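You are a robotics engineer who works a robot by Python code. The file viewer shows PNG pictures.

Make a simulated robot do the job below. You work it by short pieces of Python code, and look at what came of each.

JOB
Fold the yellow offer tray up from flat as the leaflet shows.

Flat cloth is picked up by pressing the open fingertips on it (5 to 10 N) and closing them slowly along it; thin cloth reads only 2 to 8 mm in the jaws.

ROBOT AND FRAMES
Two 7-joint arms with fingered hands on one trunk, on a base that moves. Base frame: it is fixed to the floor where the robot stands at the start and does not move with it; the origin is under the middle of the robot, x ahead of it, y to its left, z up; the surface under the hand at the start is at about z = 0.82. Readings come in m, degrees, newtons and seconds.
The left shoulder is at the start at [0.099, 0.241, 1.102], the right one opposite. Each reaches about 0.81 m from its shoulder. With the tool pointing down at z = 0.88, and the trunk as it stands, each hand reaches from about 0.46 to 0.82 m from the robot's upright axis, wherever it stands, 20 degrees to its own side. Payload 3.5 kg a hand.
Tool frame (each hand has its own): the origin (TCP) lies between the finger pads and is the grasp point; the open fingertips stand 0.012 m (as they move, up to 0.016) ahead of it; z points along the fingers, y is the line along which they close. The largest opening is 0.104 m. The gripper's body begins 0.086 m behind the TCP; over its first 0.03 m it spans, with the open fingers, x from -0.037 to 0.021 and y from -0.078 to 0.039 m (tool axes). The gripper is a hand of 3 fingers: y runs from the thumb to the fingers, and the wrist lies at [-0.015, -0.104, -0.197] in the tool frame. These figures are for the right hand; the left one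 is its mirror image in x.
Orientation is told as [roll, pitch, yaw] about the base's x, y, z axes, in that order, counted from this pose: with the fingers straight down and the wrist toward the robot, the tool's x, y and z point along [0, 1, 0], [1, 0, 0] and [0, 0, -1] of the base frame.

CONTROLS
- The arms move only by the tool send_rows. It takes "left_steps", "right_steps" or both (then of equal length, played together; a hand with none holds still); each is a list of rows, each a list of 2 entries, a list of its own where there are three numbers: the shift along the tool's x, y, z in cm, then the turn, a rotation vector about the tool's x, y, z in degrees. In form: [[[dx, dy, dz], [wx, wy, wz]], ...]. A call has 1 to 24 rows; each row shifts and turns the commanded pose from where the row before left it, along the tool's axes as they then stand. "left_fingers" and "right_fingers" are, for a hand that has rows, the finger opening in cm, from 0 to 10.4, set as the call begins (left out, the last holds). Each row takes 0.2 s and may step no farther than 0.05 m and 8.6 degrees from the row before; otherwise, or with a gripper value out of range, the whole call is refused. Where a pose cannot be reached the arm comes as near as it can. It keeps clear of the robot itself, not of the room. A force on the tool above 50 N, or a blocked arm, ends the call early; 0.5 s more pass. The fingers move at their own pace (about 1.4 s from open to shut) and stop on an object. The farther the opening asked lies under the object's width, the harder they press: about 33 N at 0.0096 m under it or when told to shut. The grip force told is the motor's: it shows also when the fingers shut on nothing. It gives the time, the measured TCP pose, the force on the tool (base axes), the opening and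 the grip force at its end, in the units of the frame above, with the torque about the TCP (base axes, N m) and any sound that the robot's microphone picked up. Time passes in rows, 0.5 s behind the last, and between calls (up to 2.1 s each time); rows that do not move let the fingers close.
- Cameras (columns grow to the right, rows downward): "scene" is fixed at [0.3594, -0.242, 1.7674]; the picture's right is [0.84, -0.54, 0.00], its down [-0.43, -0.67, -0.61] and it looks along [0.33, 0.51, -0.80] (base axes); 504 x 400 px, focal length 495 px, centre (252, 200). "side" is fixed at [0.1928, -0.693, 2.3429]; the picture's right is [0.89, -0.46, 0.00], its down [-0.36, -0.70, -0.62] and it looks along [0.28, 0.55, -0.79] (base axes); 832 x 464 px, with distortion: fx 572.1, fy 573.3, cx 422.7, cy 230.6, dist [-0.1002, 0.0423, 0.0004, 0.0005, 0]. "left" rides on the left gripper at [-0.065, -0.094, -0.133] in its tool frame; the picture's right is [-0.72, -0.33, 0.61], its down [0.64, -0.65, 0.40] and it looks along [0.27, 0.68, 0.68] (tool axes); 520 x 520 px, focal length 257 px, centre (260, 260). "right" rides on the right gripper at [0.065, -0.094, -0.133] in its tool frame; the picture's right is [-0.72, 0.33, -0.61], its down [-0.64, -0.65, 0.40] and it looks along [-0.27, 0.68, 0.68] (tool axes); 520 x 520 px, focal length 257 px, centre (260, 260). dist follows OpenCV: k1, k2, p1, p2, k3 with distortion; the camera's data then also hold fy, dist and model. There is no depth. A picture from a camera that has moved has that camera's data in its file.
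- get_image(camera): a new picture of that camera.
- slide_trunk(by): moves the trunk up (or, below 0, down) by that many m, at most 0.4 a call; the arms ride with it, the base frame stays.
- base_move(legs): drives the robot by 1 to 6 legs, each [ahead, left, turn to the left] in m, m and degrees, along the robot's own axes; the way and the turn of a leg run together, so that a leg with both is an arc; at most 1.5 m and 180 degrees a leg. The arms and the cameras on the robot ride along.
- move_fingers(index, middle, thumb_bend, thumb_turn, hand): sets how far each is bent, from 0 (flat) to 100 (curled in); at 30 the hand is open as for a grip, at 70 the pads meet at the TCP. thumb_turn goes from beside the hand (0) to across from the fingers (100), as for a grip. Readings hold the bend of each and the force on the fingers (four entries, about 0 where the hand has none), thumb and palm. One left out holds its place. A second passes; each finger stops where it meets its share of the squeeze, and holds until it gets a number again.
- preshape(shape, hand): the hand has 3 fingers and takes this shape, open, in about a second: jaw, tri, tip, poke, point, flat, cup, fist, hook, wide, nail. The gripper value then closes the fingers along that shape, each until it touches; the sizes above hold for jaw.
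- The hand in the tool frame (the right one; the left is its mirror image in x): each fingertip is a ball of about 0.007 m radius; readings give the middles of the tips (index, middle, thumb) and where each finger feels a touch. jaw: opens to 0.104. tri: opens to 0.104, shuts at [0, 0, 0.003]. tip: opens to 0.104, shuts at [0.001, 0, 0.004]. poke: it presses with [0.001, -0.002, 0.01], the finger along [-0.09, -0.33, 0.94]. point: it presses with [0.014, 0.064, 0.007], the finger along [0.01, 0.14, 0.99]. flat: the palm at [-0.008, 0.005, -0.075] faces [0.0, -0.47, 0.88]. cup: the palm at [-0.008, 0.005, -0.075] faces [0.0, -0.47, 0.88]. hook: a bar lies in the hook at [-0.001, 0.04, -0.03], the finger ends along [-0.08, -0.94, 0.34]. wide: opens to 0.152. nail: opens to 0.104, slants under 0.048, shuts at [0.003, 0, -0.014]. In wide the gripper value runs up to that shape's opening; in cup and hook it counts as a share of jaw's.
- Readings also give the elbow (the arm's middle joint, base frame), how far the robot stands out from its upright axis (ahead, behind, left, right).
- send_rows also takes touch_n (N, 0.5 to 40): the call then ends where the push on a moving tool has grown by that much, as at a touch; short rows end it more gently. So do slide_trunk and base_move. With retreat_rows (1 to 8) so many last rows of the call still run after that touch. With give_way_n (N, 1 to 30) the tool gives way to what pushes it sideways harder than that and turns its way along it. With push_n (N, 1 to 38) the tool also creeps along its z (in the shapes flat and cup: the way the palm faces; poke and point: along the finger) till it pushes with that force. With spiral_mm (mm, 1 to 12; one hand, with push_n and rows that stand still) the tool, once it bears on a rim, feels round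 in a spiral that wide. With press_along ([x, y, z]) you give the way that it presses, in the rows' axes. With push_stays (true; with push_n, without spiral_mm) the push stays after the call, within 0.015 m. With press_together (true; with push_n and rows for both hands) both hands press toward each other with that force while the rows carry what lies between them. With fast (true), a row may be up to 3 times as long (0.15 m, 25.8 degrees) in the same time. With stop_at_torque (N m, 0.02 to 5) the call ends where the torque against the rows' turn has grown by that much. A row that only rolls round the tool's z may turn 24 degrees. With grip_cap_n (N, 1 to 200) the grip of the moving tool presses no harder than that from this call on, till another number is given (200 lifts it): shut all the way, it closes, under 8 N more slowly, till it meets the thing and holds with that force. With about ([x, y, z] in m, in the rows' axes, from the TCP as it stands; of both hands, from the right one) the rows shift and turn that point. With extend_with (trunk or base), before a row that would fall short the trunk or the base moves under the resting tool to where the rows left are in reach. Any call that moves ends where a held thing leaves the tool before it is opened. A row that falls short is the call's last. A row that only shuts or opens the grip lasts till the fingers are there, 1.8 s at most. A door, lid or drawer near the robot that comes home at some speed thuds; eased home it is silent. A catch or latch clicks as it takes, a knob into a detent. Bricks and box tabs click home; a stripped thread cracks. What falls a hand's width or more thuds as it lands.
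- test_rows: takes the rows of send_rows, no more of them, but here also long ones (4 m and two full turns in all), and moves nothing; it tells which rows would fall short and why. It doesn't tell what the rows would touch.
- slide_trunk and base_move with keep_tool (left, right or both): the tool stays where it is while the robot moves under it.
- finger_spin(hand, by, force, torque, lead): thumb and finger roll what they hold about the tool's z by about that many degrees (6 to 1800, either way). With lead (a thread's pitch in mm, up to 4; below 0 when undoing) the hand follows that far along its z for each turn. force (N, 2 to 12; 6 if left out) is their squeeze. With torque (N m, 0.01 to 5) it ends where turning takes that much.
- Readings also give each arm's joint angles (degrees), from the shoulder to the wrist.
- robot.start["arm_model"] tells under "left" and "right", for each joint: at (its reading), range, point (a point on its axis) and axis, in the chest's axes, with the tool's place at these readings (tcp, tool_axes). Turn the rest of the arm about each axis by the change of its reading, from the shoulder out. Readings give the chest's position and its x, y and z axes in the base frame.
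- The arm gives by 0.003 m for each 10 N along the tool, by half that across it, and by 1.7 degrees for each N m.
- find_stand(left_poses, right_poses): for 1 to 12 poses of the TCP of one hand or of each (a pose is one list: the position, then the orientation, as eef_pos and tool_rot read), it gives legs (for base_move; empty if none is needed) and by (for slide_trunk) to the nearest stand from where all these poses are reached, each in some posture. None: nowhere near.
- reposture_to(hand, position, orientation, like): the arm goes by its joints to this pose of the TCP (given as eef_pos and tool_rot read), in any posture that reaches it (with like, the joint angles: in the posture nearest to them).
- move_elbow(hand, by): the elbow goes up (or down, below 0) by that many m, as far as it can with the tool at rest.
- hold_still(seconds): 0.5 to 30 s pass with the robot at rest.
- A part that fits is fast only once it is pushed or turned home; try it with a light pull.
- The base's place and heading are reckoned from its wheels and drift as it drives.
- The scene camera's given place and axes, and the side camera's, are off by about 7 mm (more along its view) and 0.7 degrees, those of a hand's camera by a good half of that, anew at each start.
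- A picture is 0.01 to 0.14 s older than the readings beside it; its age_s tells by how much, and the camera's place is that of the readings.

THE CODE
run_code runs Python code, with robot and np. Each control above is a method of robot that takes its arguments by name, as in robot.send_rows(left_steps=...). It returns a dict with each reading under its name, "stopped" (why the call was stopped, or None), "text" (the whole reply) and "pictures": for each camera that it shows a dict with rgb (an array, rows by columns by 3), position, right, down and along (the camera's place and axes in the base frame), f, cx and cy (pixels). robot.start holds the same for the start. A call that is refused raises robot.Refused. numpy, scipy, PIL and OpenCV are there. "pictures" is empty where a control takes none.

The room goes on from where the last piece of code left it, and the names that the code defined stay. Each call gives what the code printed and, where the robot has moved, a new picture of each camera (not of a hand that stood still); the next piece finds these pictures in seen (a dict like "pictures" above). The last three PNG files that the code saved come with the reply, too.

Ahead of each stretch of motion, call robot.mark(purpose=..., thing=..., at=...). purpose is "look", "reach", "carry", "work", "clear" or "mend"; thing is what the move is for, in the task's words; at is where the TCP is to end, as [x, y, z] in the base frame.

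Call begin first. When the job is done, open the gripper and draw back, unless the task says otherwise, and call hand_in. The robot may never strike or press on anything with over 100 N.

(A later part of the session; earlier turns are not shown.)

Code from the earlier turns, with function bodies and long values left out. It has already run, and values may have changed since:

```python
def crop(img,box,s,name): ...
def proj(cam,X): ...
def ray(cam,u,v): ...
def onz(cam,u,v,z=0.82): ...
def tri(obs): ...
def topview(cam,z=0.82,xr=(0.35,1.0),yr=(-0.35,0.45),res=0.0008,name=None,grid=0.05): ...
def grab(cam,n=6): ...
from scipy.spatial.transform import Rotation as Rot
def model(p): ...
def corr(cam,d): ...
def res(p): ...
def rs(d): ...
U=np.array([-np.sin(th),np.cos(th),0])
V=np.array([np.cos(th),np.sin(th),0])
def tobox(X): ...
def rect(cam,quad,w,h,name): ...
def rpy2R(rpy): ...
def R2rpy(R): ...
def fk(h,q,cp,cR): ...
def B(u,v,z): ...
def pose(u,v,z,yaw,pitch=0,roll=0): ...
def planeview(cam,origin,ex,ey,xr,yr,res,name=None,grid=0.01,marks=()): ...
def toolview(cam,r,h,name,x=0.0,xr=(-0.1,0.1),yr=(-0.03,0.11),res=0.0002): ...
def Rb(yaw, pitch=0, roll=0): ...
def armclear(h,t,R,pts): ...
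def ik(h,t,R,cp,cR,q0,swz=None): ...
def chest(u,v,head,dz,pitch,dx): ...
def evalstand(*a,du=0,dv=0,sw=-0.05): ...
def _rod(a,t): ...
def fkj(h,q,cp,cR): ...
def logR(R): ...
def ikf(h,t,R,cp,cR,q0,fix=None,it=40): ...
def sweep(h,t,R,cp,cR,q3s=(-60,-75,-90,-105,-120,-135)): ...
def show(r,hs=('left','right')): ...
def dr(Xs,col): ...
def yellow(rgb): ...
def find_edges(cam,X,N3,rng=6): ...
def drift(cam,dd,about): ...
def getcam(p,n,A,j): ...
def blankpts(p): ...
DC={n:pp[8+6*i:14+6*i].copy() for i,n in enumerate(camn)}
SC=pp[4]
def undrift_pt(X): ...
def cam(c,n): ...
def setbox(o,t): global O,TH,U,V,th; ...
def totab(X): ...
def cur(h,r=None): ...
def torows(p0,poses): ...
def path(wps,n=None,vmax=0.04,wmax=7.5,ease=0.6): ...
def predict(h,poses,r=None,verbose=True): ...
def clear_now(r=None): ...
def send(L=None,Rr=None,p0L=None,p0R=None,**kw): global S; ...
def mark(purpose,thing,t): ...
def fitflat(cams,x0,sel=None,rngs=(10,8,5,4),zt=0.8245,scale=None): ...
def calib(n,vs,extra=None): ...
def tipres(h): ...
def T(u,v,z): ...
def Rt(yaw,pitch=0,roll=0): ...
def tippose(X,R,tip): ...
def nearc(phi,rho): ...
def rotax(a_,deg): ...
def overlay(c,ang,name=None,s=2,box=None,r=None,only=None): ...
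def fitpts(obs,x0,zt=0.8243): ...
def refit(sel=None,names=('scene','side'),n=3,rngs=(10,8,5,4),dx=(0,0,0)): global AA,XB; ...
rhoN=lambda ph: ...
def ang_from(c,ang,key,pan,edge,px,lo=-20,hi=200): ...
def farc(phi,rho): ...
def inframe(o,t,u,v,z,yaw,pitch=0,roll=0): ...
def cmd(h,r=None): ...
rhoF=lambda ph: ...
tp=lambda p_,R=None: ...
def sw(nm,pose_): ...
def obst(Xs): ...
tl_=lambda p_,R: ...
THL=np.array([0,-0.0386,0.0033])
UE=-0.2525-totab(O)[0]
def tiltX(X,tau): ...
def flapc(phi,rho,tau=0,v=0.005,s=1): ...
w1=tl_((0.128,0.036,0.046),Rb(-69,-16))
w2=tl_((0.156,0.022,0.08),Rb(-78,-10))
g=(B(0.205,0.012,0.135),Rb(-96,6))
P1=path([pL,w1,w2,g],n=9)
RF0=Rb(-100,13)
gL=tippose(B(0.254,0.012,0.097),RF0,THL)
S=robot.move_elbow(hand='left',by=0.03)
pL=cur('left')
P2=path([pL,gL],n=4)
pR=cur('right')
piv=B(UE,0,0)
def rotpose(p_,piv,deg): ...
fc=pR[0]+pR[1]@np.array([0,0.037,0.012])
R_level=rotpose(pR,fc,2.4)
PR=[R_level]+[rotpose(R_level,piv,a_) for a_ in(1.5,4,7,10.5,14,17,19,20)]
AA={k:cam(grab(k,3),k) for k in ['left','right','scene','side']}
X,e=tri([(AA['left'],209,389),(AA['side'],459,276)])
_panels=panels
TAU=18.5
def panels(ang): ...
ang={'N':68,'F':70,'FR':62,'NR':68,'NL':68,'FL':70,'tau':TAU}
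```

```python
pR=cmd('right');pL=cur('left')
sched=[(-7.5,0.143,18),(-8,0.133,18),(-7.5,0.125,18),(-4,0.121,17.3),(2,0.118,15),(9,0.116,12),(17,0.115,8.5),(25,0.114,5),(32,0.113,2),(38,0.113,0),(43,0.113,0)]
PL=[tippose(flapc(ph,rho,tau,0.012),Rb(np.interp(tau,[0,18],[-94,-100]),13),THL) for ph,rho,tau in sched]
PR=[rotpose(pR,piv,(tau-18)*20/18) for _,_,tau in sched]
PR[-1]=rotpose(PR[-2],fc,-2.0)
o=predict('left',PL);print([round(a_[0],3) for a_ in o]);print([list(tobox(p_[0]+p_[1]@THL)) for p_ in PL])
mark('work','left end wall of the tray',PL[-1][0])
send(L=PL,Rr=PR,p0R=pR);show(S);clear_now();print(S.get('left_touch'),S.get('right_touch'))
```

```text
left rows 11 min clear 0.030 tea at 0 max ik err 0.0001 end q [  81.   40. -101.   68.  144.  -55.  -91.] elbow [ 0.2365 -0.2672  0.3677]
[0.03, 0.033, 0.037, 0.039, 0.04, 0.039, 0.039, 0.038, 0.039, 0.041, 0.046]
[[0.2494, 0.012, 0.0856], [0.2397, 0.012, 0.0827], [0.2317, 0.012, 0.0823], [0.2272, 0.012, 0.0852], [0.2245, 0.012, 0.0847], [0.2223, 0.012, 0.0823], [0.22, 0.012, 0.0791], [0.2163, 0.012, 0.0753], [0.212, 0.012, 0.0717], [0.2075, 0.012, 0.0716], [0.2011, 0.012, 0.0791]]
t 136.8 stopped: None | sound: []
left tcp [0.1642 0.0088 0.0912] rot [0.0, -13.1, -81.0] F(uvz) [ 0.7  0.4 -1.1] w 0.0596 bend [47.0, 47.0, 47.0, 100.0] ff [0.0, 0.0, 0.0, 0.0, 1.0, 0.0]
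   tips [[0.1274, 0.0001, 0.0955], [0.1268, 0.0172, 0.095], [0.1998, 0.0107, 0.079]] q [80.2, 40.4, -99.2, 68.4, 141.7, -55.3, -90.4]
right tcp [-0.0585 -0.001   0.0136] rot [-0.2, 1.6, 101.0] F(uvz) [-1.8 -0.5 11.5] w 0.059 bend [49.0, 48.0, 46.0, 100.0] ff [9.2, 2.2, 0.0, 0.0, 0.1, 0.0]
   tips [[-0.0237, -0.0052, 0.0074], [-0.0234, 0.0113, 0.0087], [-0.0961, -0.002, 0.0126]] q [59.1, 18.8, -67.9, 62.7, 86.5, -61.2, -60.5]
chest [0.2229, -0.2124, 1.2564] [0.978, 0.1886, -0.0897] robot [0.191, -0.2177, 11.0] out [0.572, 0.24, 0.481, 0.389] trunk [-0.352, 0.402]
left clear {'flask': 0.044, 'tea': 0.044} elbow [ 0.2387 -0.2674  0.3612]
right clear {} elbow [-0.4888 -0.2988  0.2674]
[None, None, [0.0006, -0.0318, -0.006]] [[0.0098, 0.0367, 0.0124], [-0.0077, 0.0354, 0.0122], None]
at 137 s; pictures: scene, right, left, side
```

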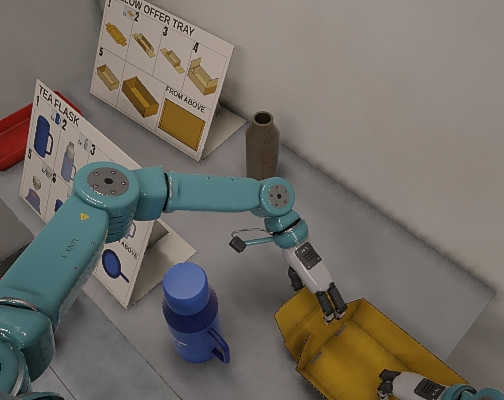

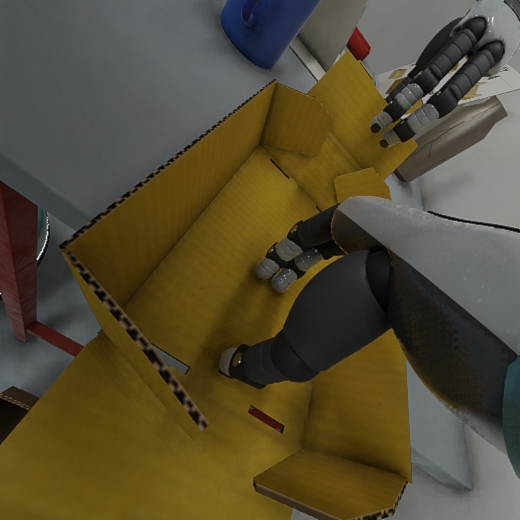

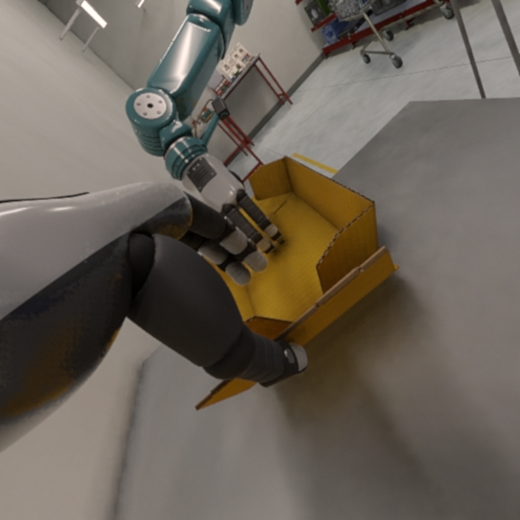

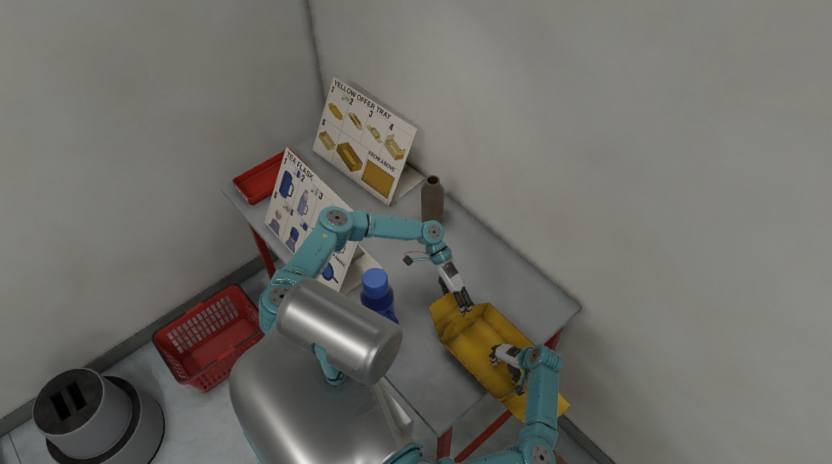

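```python
from PIL import Image
G={c:cam(grab(c,6),c) for c in ['scene','side','left','right']}
ang=dict(N=68,F=71,FR=62,NR=68,NL=68,FL=70,L=49,R=0,Ls=0,Li=0,Rs=0,Ri=0,tau=0)
a=overlay(G['scene'],None,None,s=2); 
Image.fromarray(a).save('a.png')
overlay(G['side'],None,'b.png',s=2)
Image.fromarray(np.hstack([overlay(G['left'],ang,None,s=2,r=S),overlay(G['right'],ang,None,s=2,r=S)])).save('c.png')
```

```text
at 137 s; pictures: a.png, b.png
```

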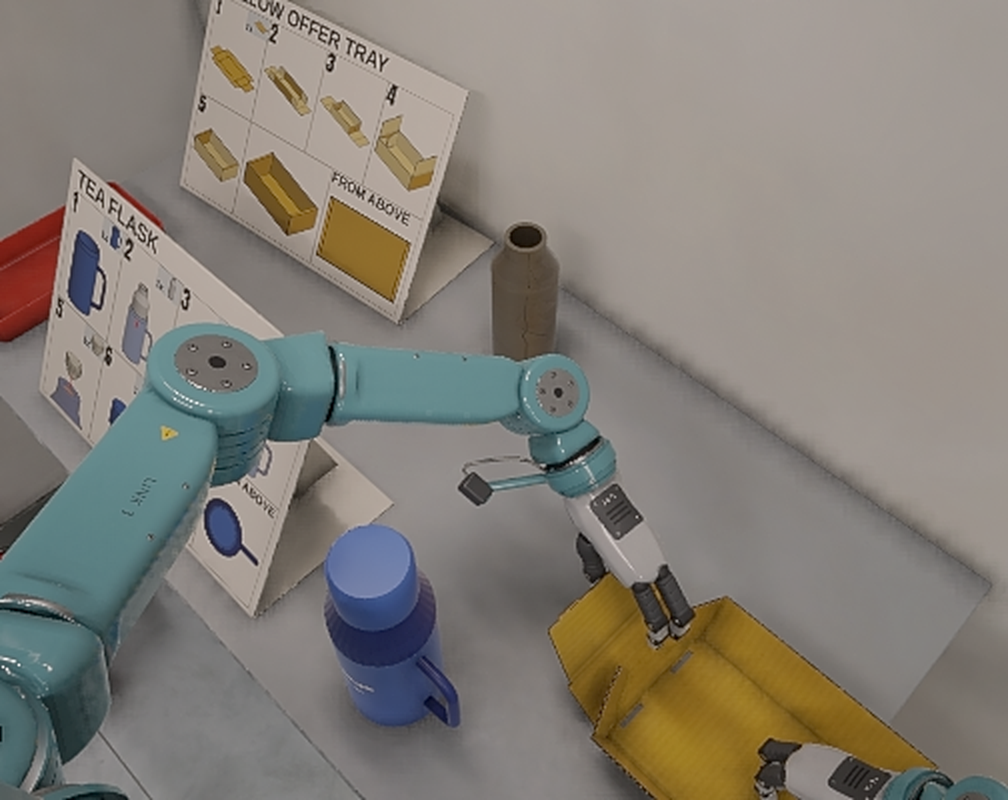

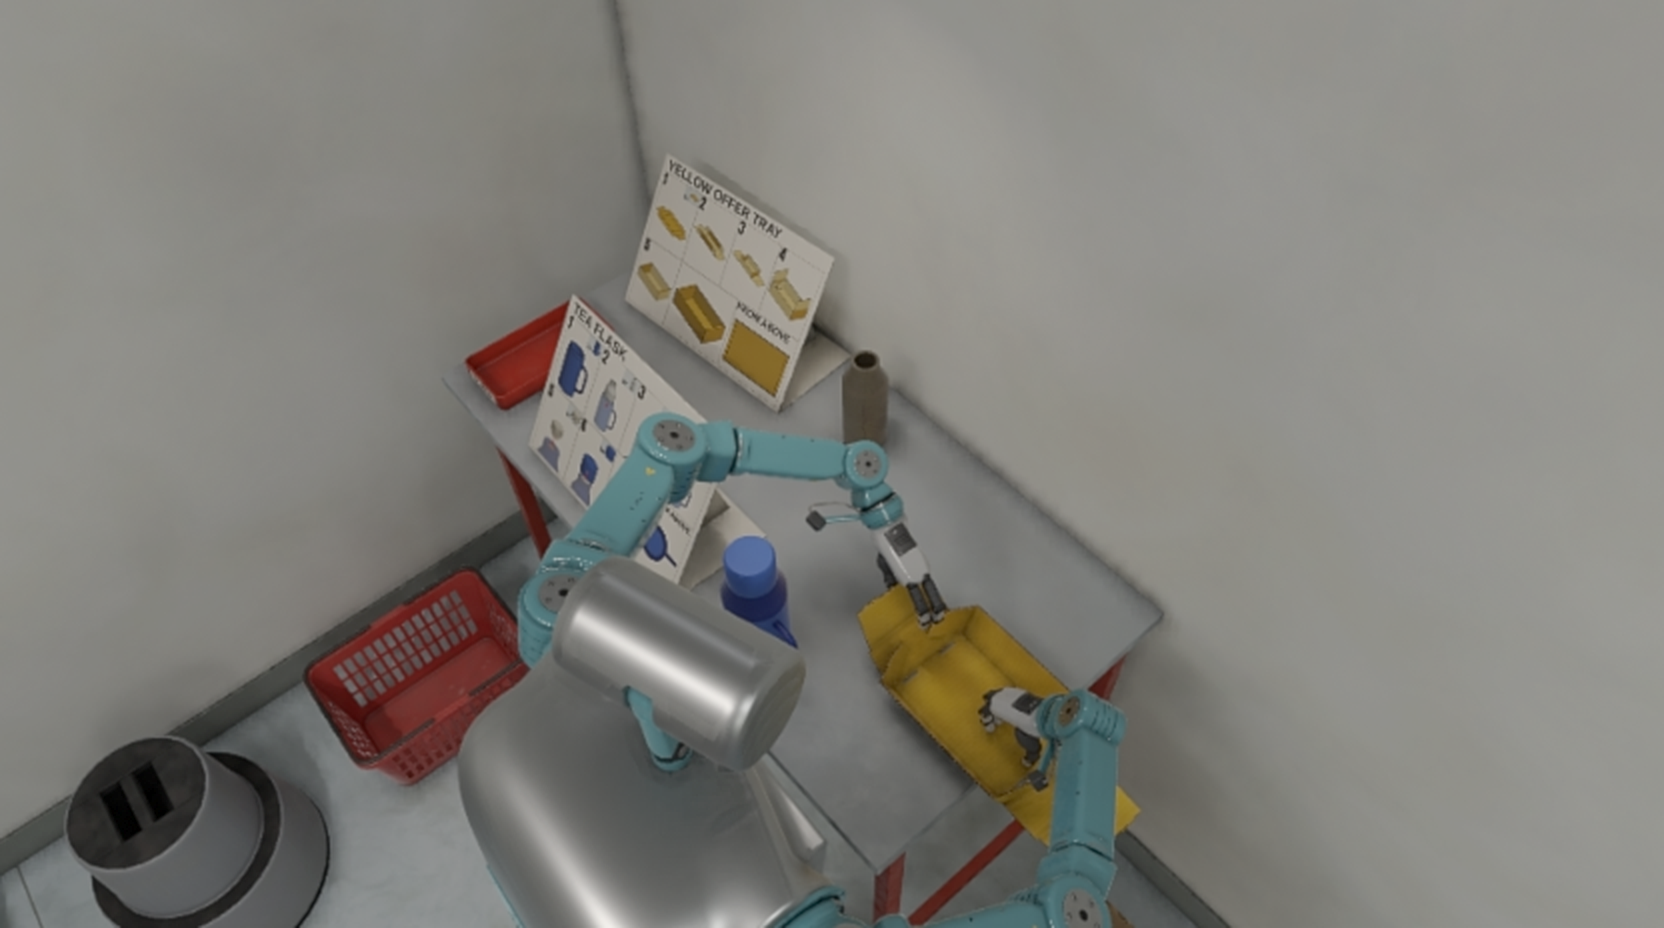

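View c.png

```text
The path c.png is not an absolute path, it should start with `/`. Maybe you meant /c.png?
```

```python
import os;print(os.getcwd())
overlay(G['left'],ang,'c.png',s=2,r=S)
overlay(G['right'],ang,'d.png',s=2,r=S)
overlay(G['scene'],ang,'e.png',s=5,box=(250,250,450,400),r=S)
```

```text
/workdir/runs/start0
at 137 s; pictures: c.png, d.png, e.png
```

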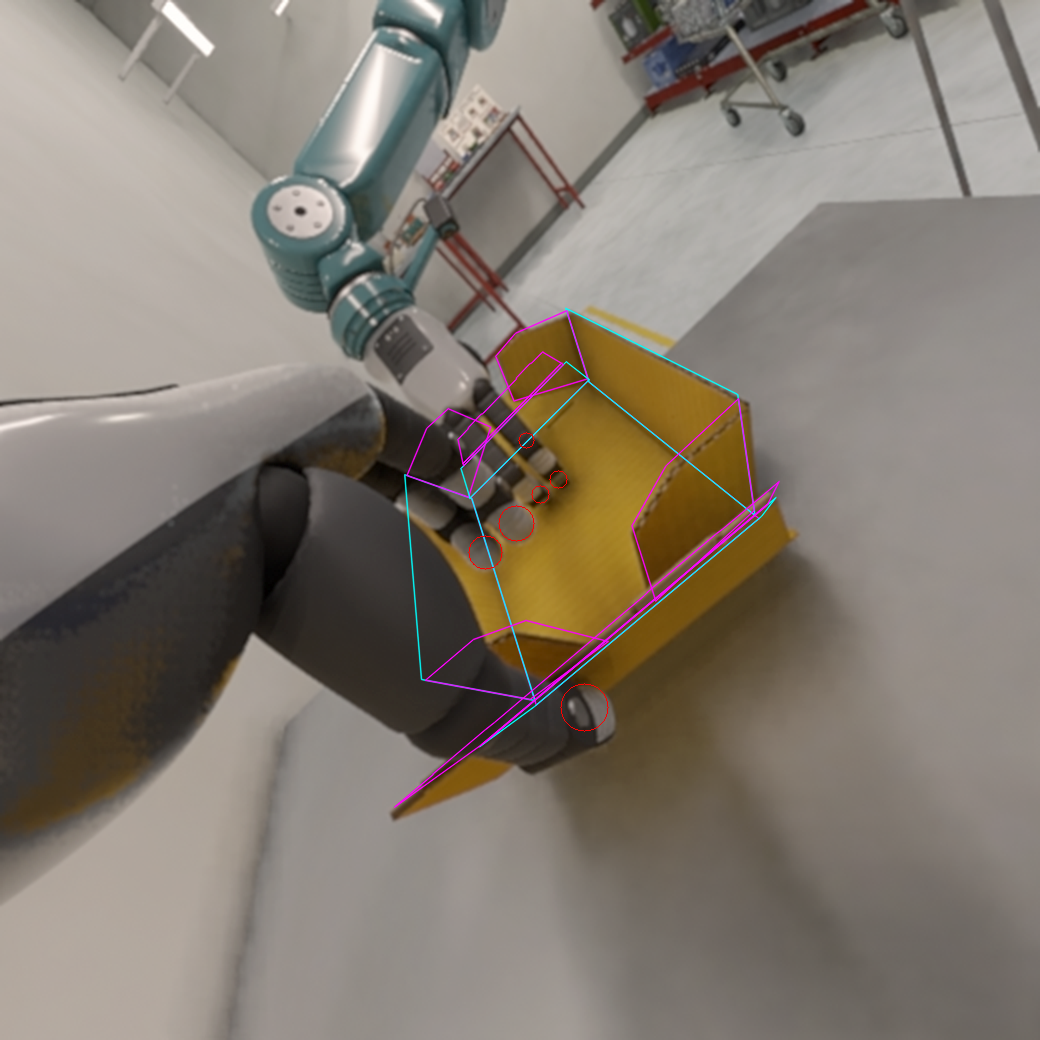

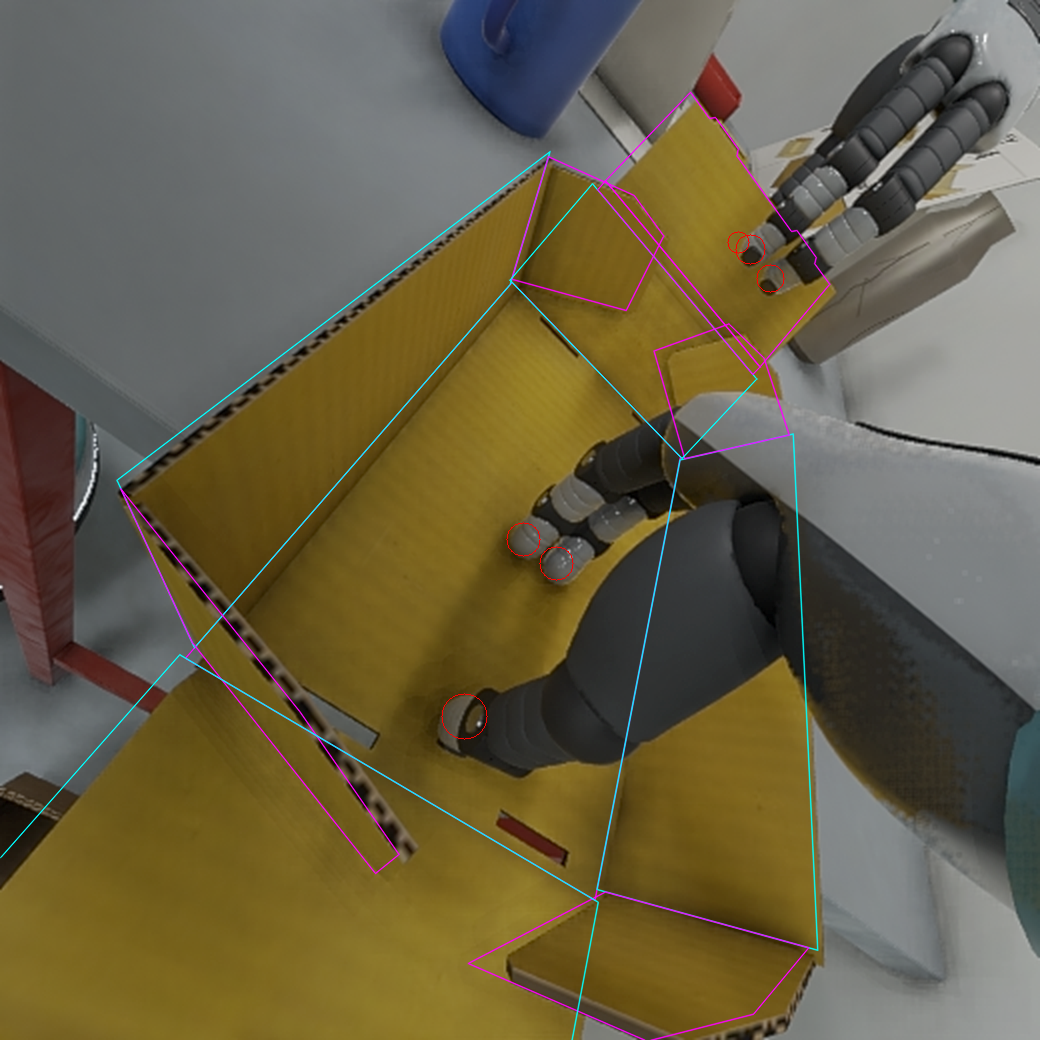

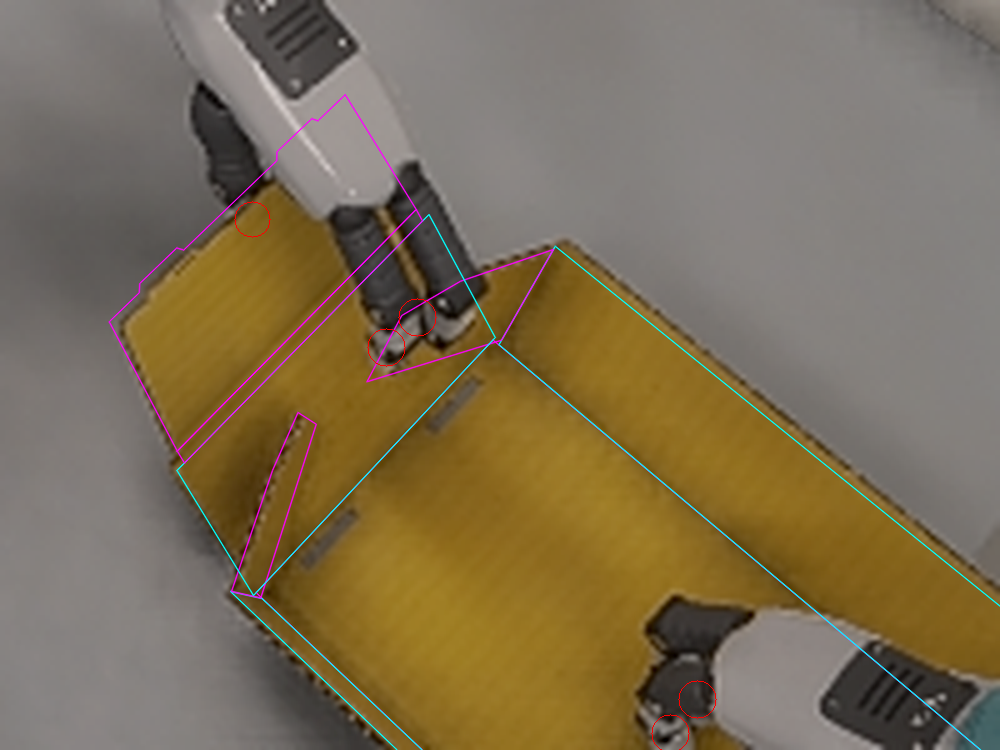

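```python
p0=cur('left');tip=np.array(S['left_fingertips'][2]);b0=tobox(p0[0]+p0[1]@tip);print(b0)
phi0=np.degrees(np.arctan2(b0[2]-0.002,b0[0]-0.1185));rho0=np.hypot(b0[2]-0.002,b0[0]-0.1185)
n=7;x=np.arange(1,n+1)/n;x=x-0.4*np.sin(2*np.pi*x)/(2*np.pi)
P=[tippose(flapc(phi0+(86-phi0)*a,rho0+(0.110-rho0)*a,0,b0[1]+(0.004-b0[1])*a),Rb(-94+4*a,13-3*a),tip) for a in x]
o=predict('left',P)
print([round(k[0],3) for k in o])
if min(k[0] for k in o)>0.015:
    mark('work','left end wall of the yellow offer tray',P[-1][0])
    send(L=P);show(S);clear_now()
```

```text
[0.1998 0.0107 0.079 ]
left rows 7 min clear 0.046 flask at 0 max ik err 0.0001 end q [  88.   35. -105.   79.  135.  -43.  -71.] elbow [ 0.2149 -0.2493  0.3934]
[0.046, 0.048, 0.052, 0.059, 0.064, 0.066, 0.067]
t 138.6 stopped: None | sound: []
left tcp [0.0898 0.0039 0.1224] rot [-0.3, -10.0, -77.2] F(uvz) [ 0.2 -0.6 -0.4] w 0.0591 bend [47.0, 47.0, 49.0, 99.0] ff [0.0, 0.1, 0.0, 0.0, 1.0, 0.0]
   tips [[0.0524, -0.0024, 0.1247], [0.0528, 0.0147, 0.1242], [0.1265, 0.0031, 0.113]] q [88.2, 35.1, -105.1, 78.7, 135.6, -43.4, -71.3]
right tcp [-0.0579 -0.0011  0.0136] rot [-0.4, 1.5, 101.1] F(uvz) [-1.3 -0.6 11. ] w 0.0598 bend [46.0, 48.0, 48.0, 100.0] ff [3.2, 7.1, 0.0, 0.0, 0.2, 0.1]
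   tips [[-0.0186, -0.0059, 0.0081], [-0.0228, 0.0112, 0.0088], [-0.0956, -0.002, 0.0125]] q [59.1, 18.9, -67.9, 63.0, 86.5, -61.0, -60.5]
chest [0.2229, -0.2124, 1.2561] [0.9779, 0.1887, -0.0899] robot [0.191, -0.2177, 11.0] out [0.571, 0.24, 0.464, 0.389] trunk [-0.352, 0.402]
left clear {'flask': 0.067, 'tea': 0.098} elbow [ 0.2153 -0.247   0.3942]
right clear {} elbow [-0.4875 -0.2956  0.2691]
at 139 s; pictures: scene, left, side
```

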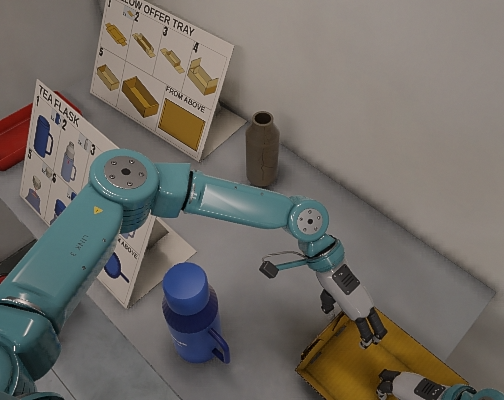

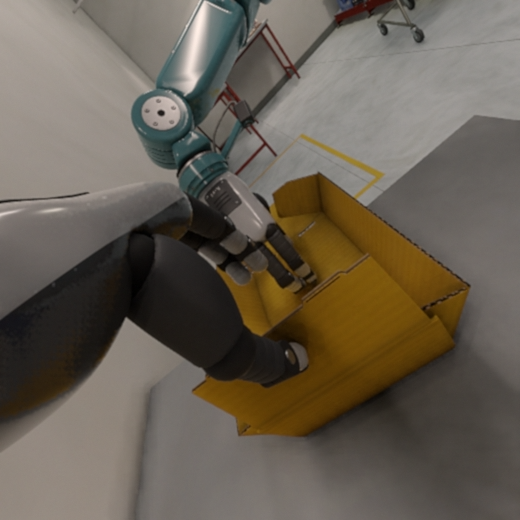

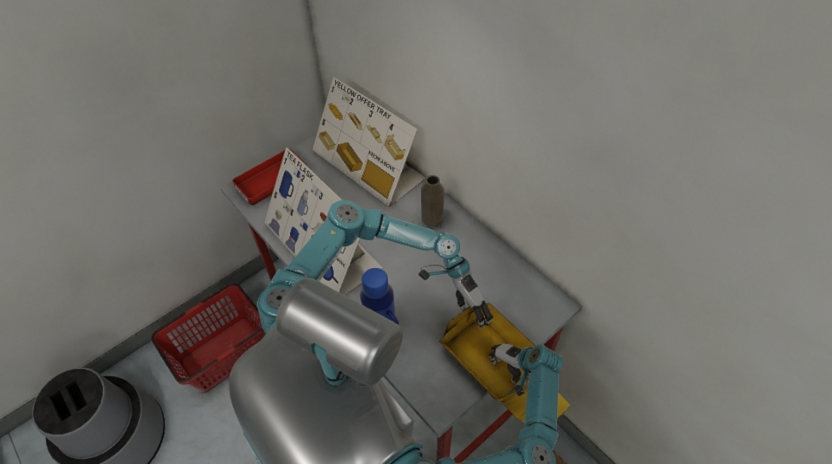

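```python
G={c:cam(grab(c,6),c) for c in ['scene','side','left','right']}
ang=dict(N=68,F=71,FR=62,NR=68,NL=88,FL=88,L=88,R=0,Ls=2,Li=2,Rs=0,Ri=0,tau=0)
def two(c,ang,box,s,name,r=None):
    Image.fromarray(np.hstack([overlay(c,None,None,s=s,box=box),overlay(c,ang,None,s=s,box=box,r=r)])).save(name)
two(G['left'],ang,(180,160,490,450),3,'c.png',S)
two(G['right'],ang,(220,0,460,260),4,'d.png',S)
two(G['scene'],ang,(280,280,420,400),6,'e.png',S)
```

```text
at 139 s; pictures: c.png, d.png, e.png
```

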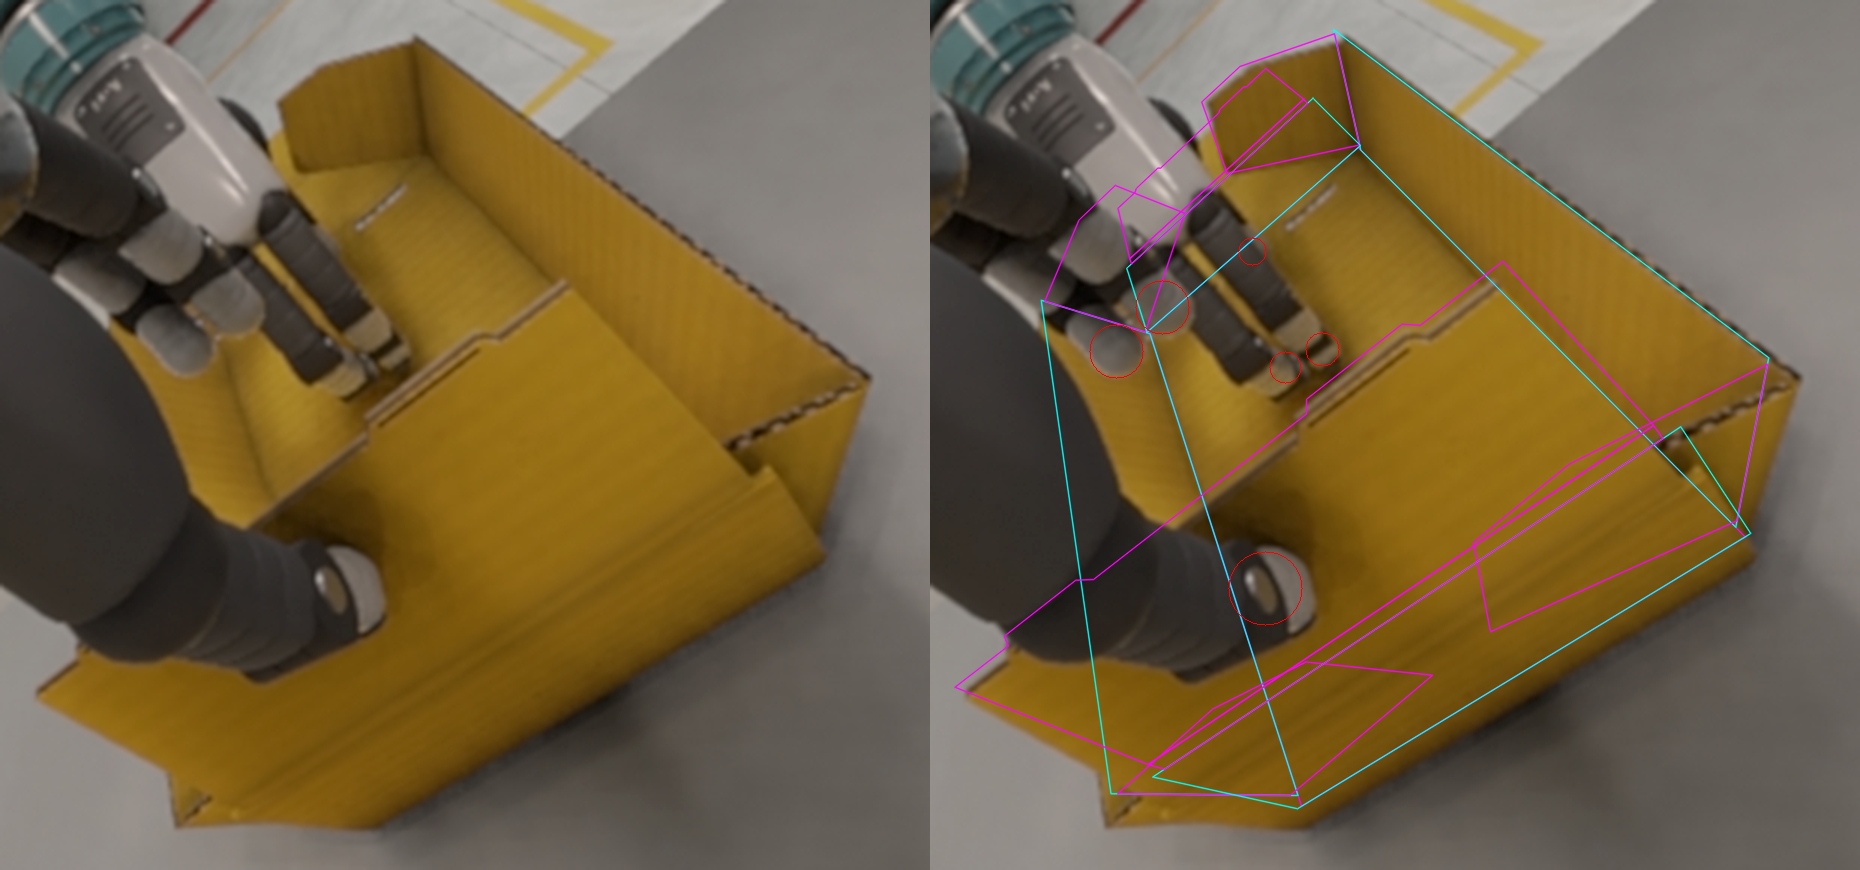

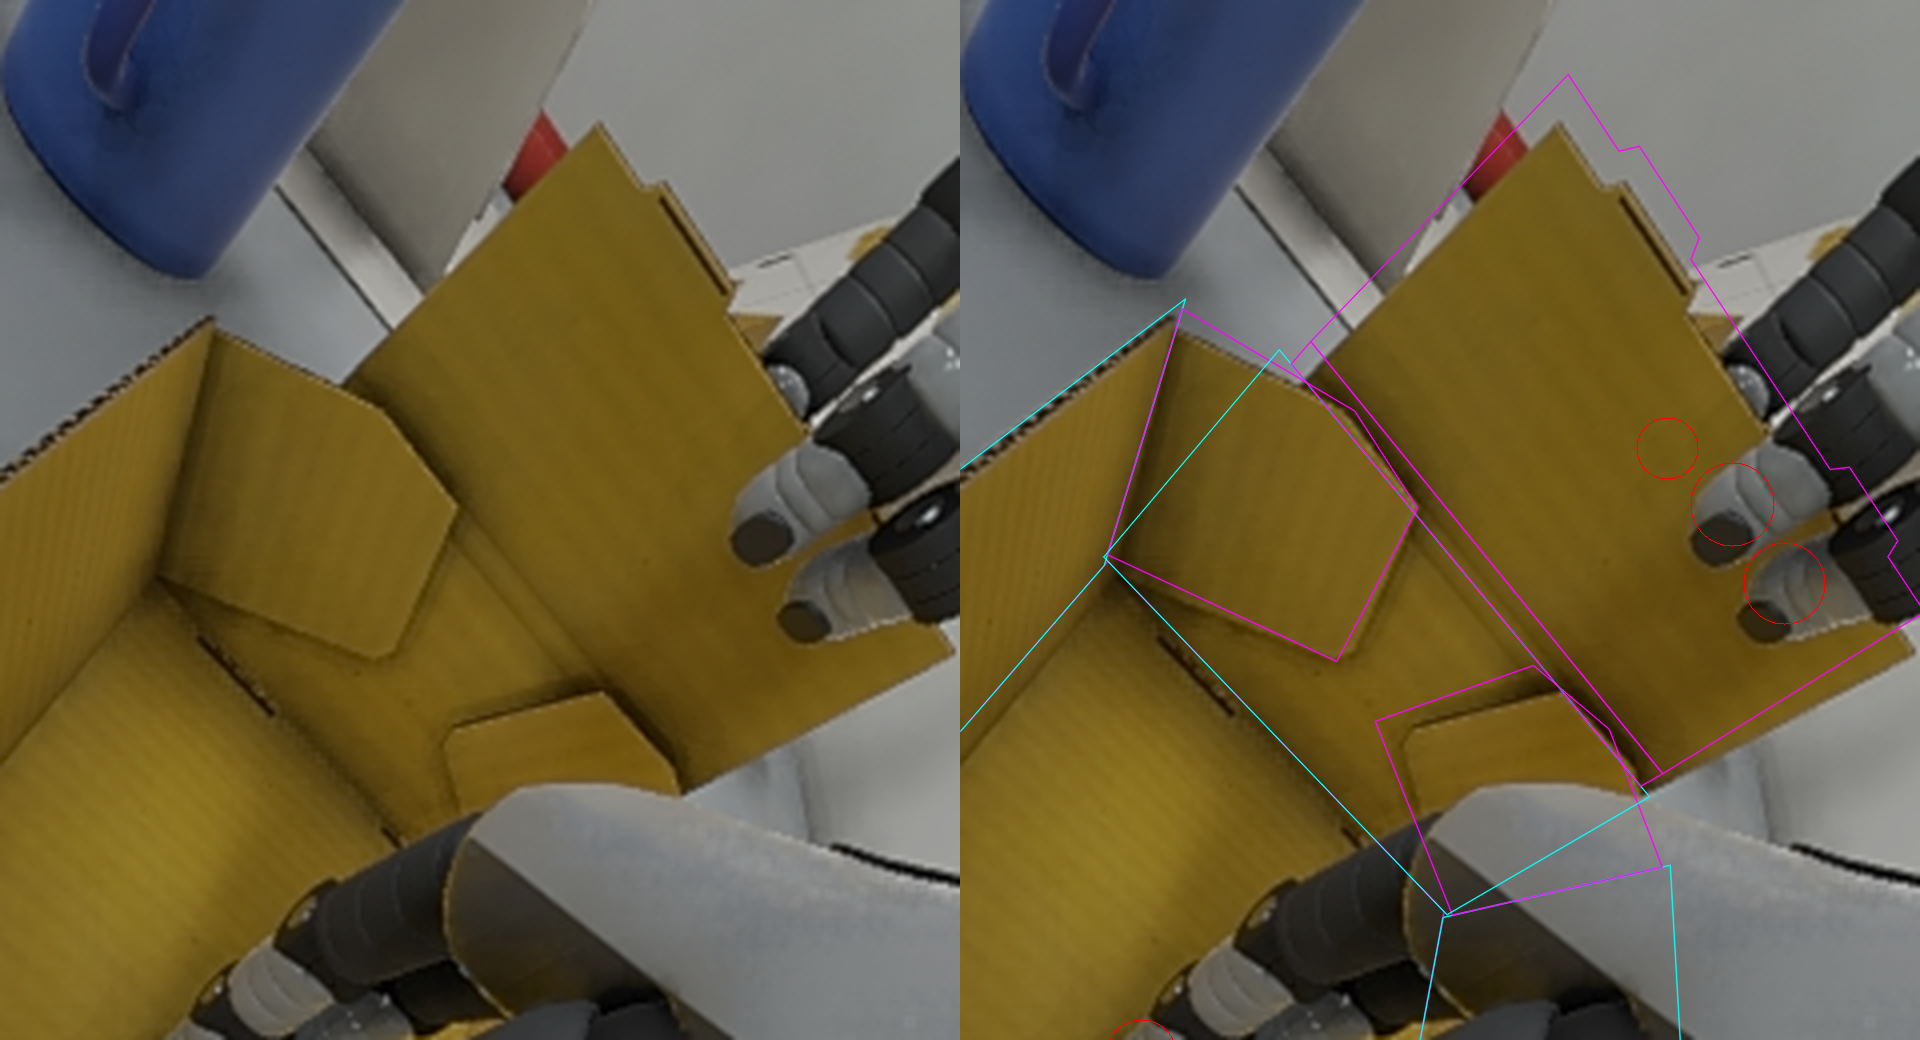

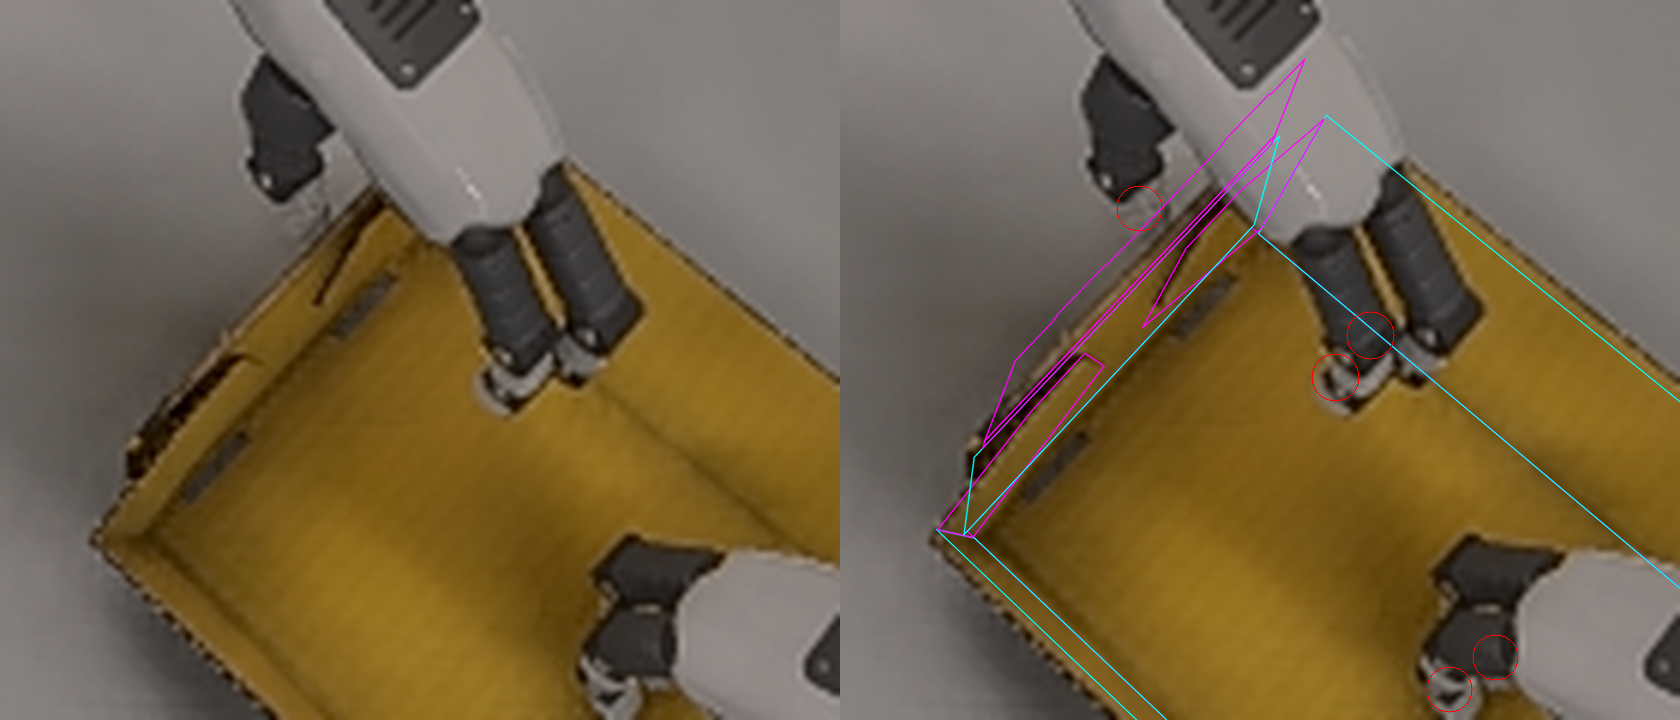

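```python
L_,R_,C_=G['left'],G['right'],G['scene']
pts={'inner near top':[(L_,(369.0,254.7)),(R_,(370,31))],
'inner far top':[(L_,(192.7,391.3)),(R_,(458.2,163))],
'N top left':[(L_,(469.3,286)),(R_,(273,79.7)),(C_,(295.5,370))],
'N top left2':[(L_,(469.3,286)),(R_,(273,79.7))],
'N top left3':[(C_,(295.5,370)),(R_,(273,79.7))],
'tab a':[(L_,(339.3,271)),(R_,(385.8,45.8))],
'tab b':[(L_,(301.7,299)),(R_,(404.2,71.8))],
'N top right':[(L_,(318.7,172.7)),(R_,(60,245))]}
def tri2(obs):
    A=np.zeros((3,3));b=np.zeros(3)
    for c,px in obs:
        d=ray(c,*px);M=np.eye(3)-np.outer(d,d);A+=M;b+=M@c['position']
    X=np.linalg.solve(A,b);return X,[np.round(proj(c,X[None])[0]-px,1) for c,px in obs]
for k,o in pts.items():
    X,e=tri2(o);print(k,tobox(X),e)
def hit(c,px,axis,val):
    d=ray(c,*px);p=tobox(c['position']);db=np.array([d@U,d@V,d[2]]);s=(val-p[axis])/db[axis];return np.round(p+s*db,4)
print('outer base near',hit(L_,(180+824/3,160+557/3),2,0.001),'outer base far',hit(L_,(180+380/3,160+828/3),2,0.001))
print('outer top near',hit(L_,(180+768/3,160+466/3),0,0.121))
print('slots scene',[hit(C_,(280+x/6,280+y/6),2,0.0023) for x,y in [(186,497),(243,437),(334,335),(392,277)]])
print('slot right',[hit(R_,(220+x/4,y/4),2,0.0023) for x,y in [(200,638),(272,712)]])
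print(SC,DC)
```

```text
inner near top [ 0.1168 -0.0618  0.1294] [array([-1.8,  1.4]), array([-0.8, -1.4])]
inner far top [0.1149 0.0707 0.1279] [array([-1.9, -0.3]), array([-1.7,  0.1])]
N top left [ 0.1163 -0.0959  0.0542] [array([-3.9, -1.1]), array([-1.7,  0. ]), array([-0.8, -0.9])]
N top left2 [ 0.1185 -0.0958  0.0547] [array([-1.1,  0.9]), array([-0.5, -0.9])]
N top left3 [ 0.1142 -0.0955  0.0557] [array([ 0.3, -0.5]), array([-1. , -0.5])]
tab a [ 0.1155 -0.0462  0.132 ] [array([-1.9,  1. ]), array([-1., -1.])]
tab b [ 0.1149 -0.0223  0.1323] [array([-1.6,  0.4]), array([-1.1, -0.5])]
N top right [-0.1141 -0.0962  0.0531] [array([-0.3,  0.5]), array([-2.1, -1.6])]
outer base near [ 0.1221 -0.0698  0.001 ] outer base far [0.1234 0.0716 0.001 ]
outer top near [ 0.121  -0.0713  0.0521]
slots scene [array([ 0.1115, -0.0503,  0.0023]), array([ 0.1112, -0.0228,  0.0023]), array([0.1122, 0.0242, 0.0023]), array([0.1112, 0.0533, 0.0023])]
slot right [array([ 0.1093, -0.0482,  0.0023]), array([ 0.1094, -0.0202,  0.0023])]
0.9931331719603713 {'scene': array([-0.0023,  0.0027,  0.0052, -0.0059, -0.0098, -0.0027]), 'side': array([-0.0029, -0.0004, -0.0027,  0.005 , -0.0034,  0.0116]), 'left': array([ 0.0005,  0.0067,  0.003 ,  0.004 , -0.0009, -0.0061]), 'right': array([-0.0025,  0.0024, -0.0022,  0.0007,  0.0001, -0.0046])}
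at 139 s; pictures: none, as the robot has not moved
```

```python
mark('clear','left end wall of the yellow offer tray',cur('left')[0])
S=robot.move_fingers(index=0,middle=0,thumb_bend=0,thumb_turn=100,hand='left')
show(S);print(S['left_fingertips'],S['left_shape'])
```

```text
t 139.9 stopped: None | sound: []
left tcp [0.0901 0.0036 0.1225] rot [-0.3, -10.1, -77.1] F(uvz) [ 0.6 -0.7  0.8] w 0.1603 bend [3.0, 8.0, 0.0, 94.0] ff [0.0, 0.1, 0.0, 0.0, 1.0, 0.0]
   tips [[0.0023, -0.0072, 0.1596], [-0.0023, 0.015, 0.1511], [0.1715, -0.0042, 0.1192]] q [88.2, 35.2, -105.1, 78.7, 135.6, -43.3, -71.3]
right tcp [-0.058  -0.0014  0.0135] rot [-0.4, 1.5, 101.1] F(uvz) [-1.9 -1.6 10.1] w 0.0593 bend [47.0, 48.0, 48.0, 100.0] ff [3.1, 7.2, 0.1, 0.0, 0.0, 0.1]
   tips [[-0.0205, -0.0061, 0.0087], [-0.0229, 0.0109, 0.0087], [-0.0956, -0.0023, 0.0124]] q [59.1, 18.9, -67.9, 63.0, 86.4, -61.1, -60.5]
chest [0.2227, -0.2124, 1.2561] [0.9779, 0.1886, -0.0897] robot [0.191, -0.2177, 11.0] out [0.571, 0.24, 0.464, 0.389] trunk [-0.352, 0.402]
[[-0.0108, 0.093, -0.0211], [0.0115, 0.096, -0.012], [-0.008, -0.0807, -0.011]] fingers
at 140 s; pictures: scene, left, side
```

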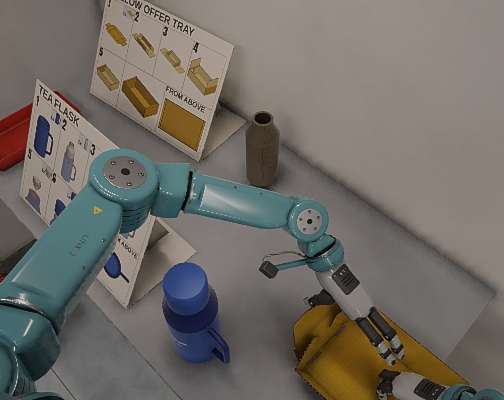

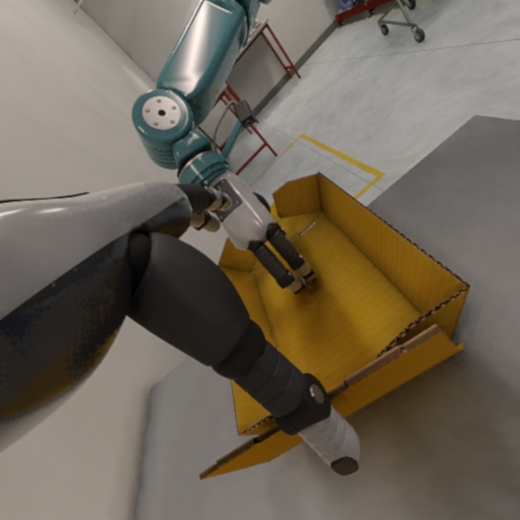

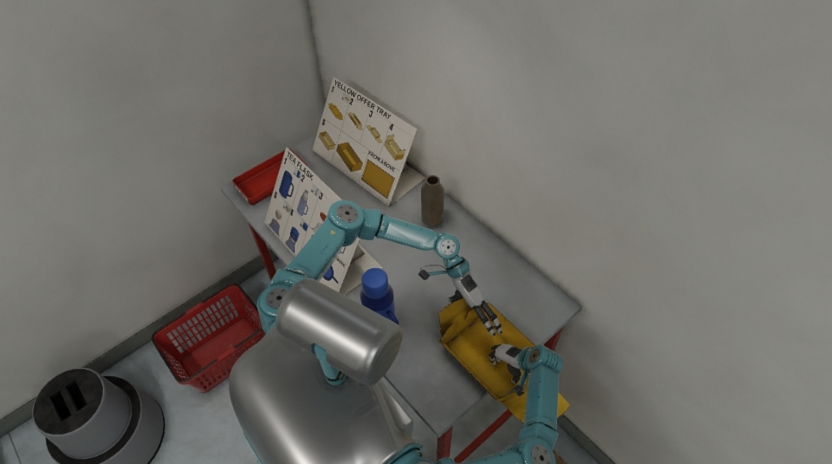

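```python
r=robot.get_image(camera='left');print(r['text'][:1500]);print(list(r.keys()))
G={c:cam(grab(c,6),c) for c in ['scene','side','left','right']}
ang=dict(N=66,F=71,FR=62,NR=68,NL=78,FL=78,L=62,R=0,Ls=0,Li=0,Rs=0,Ri=0,tau=0)
overlay(G['right'],ang,'c.png',s=2,r=S)
two(G['scene'],ang,(280,270,480,400),4,'e.png',S)
two(G['side'],ang,(425,280,585,440),5,'d.png',S)
```

```text
taken
['stopped', 'text', 'taken', 'pictures']
at 140 s; pictures: c.png, e.png, d.png
```

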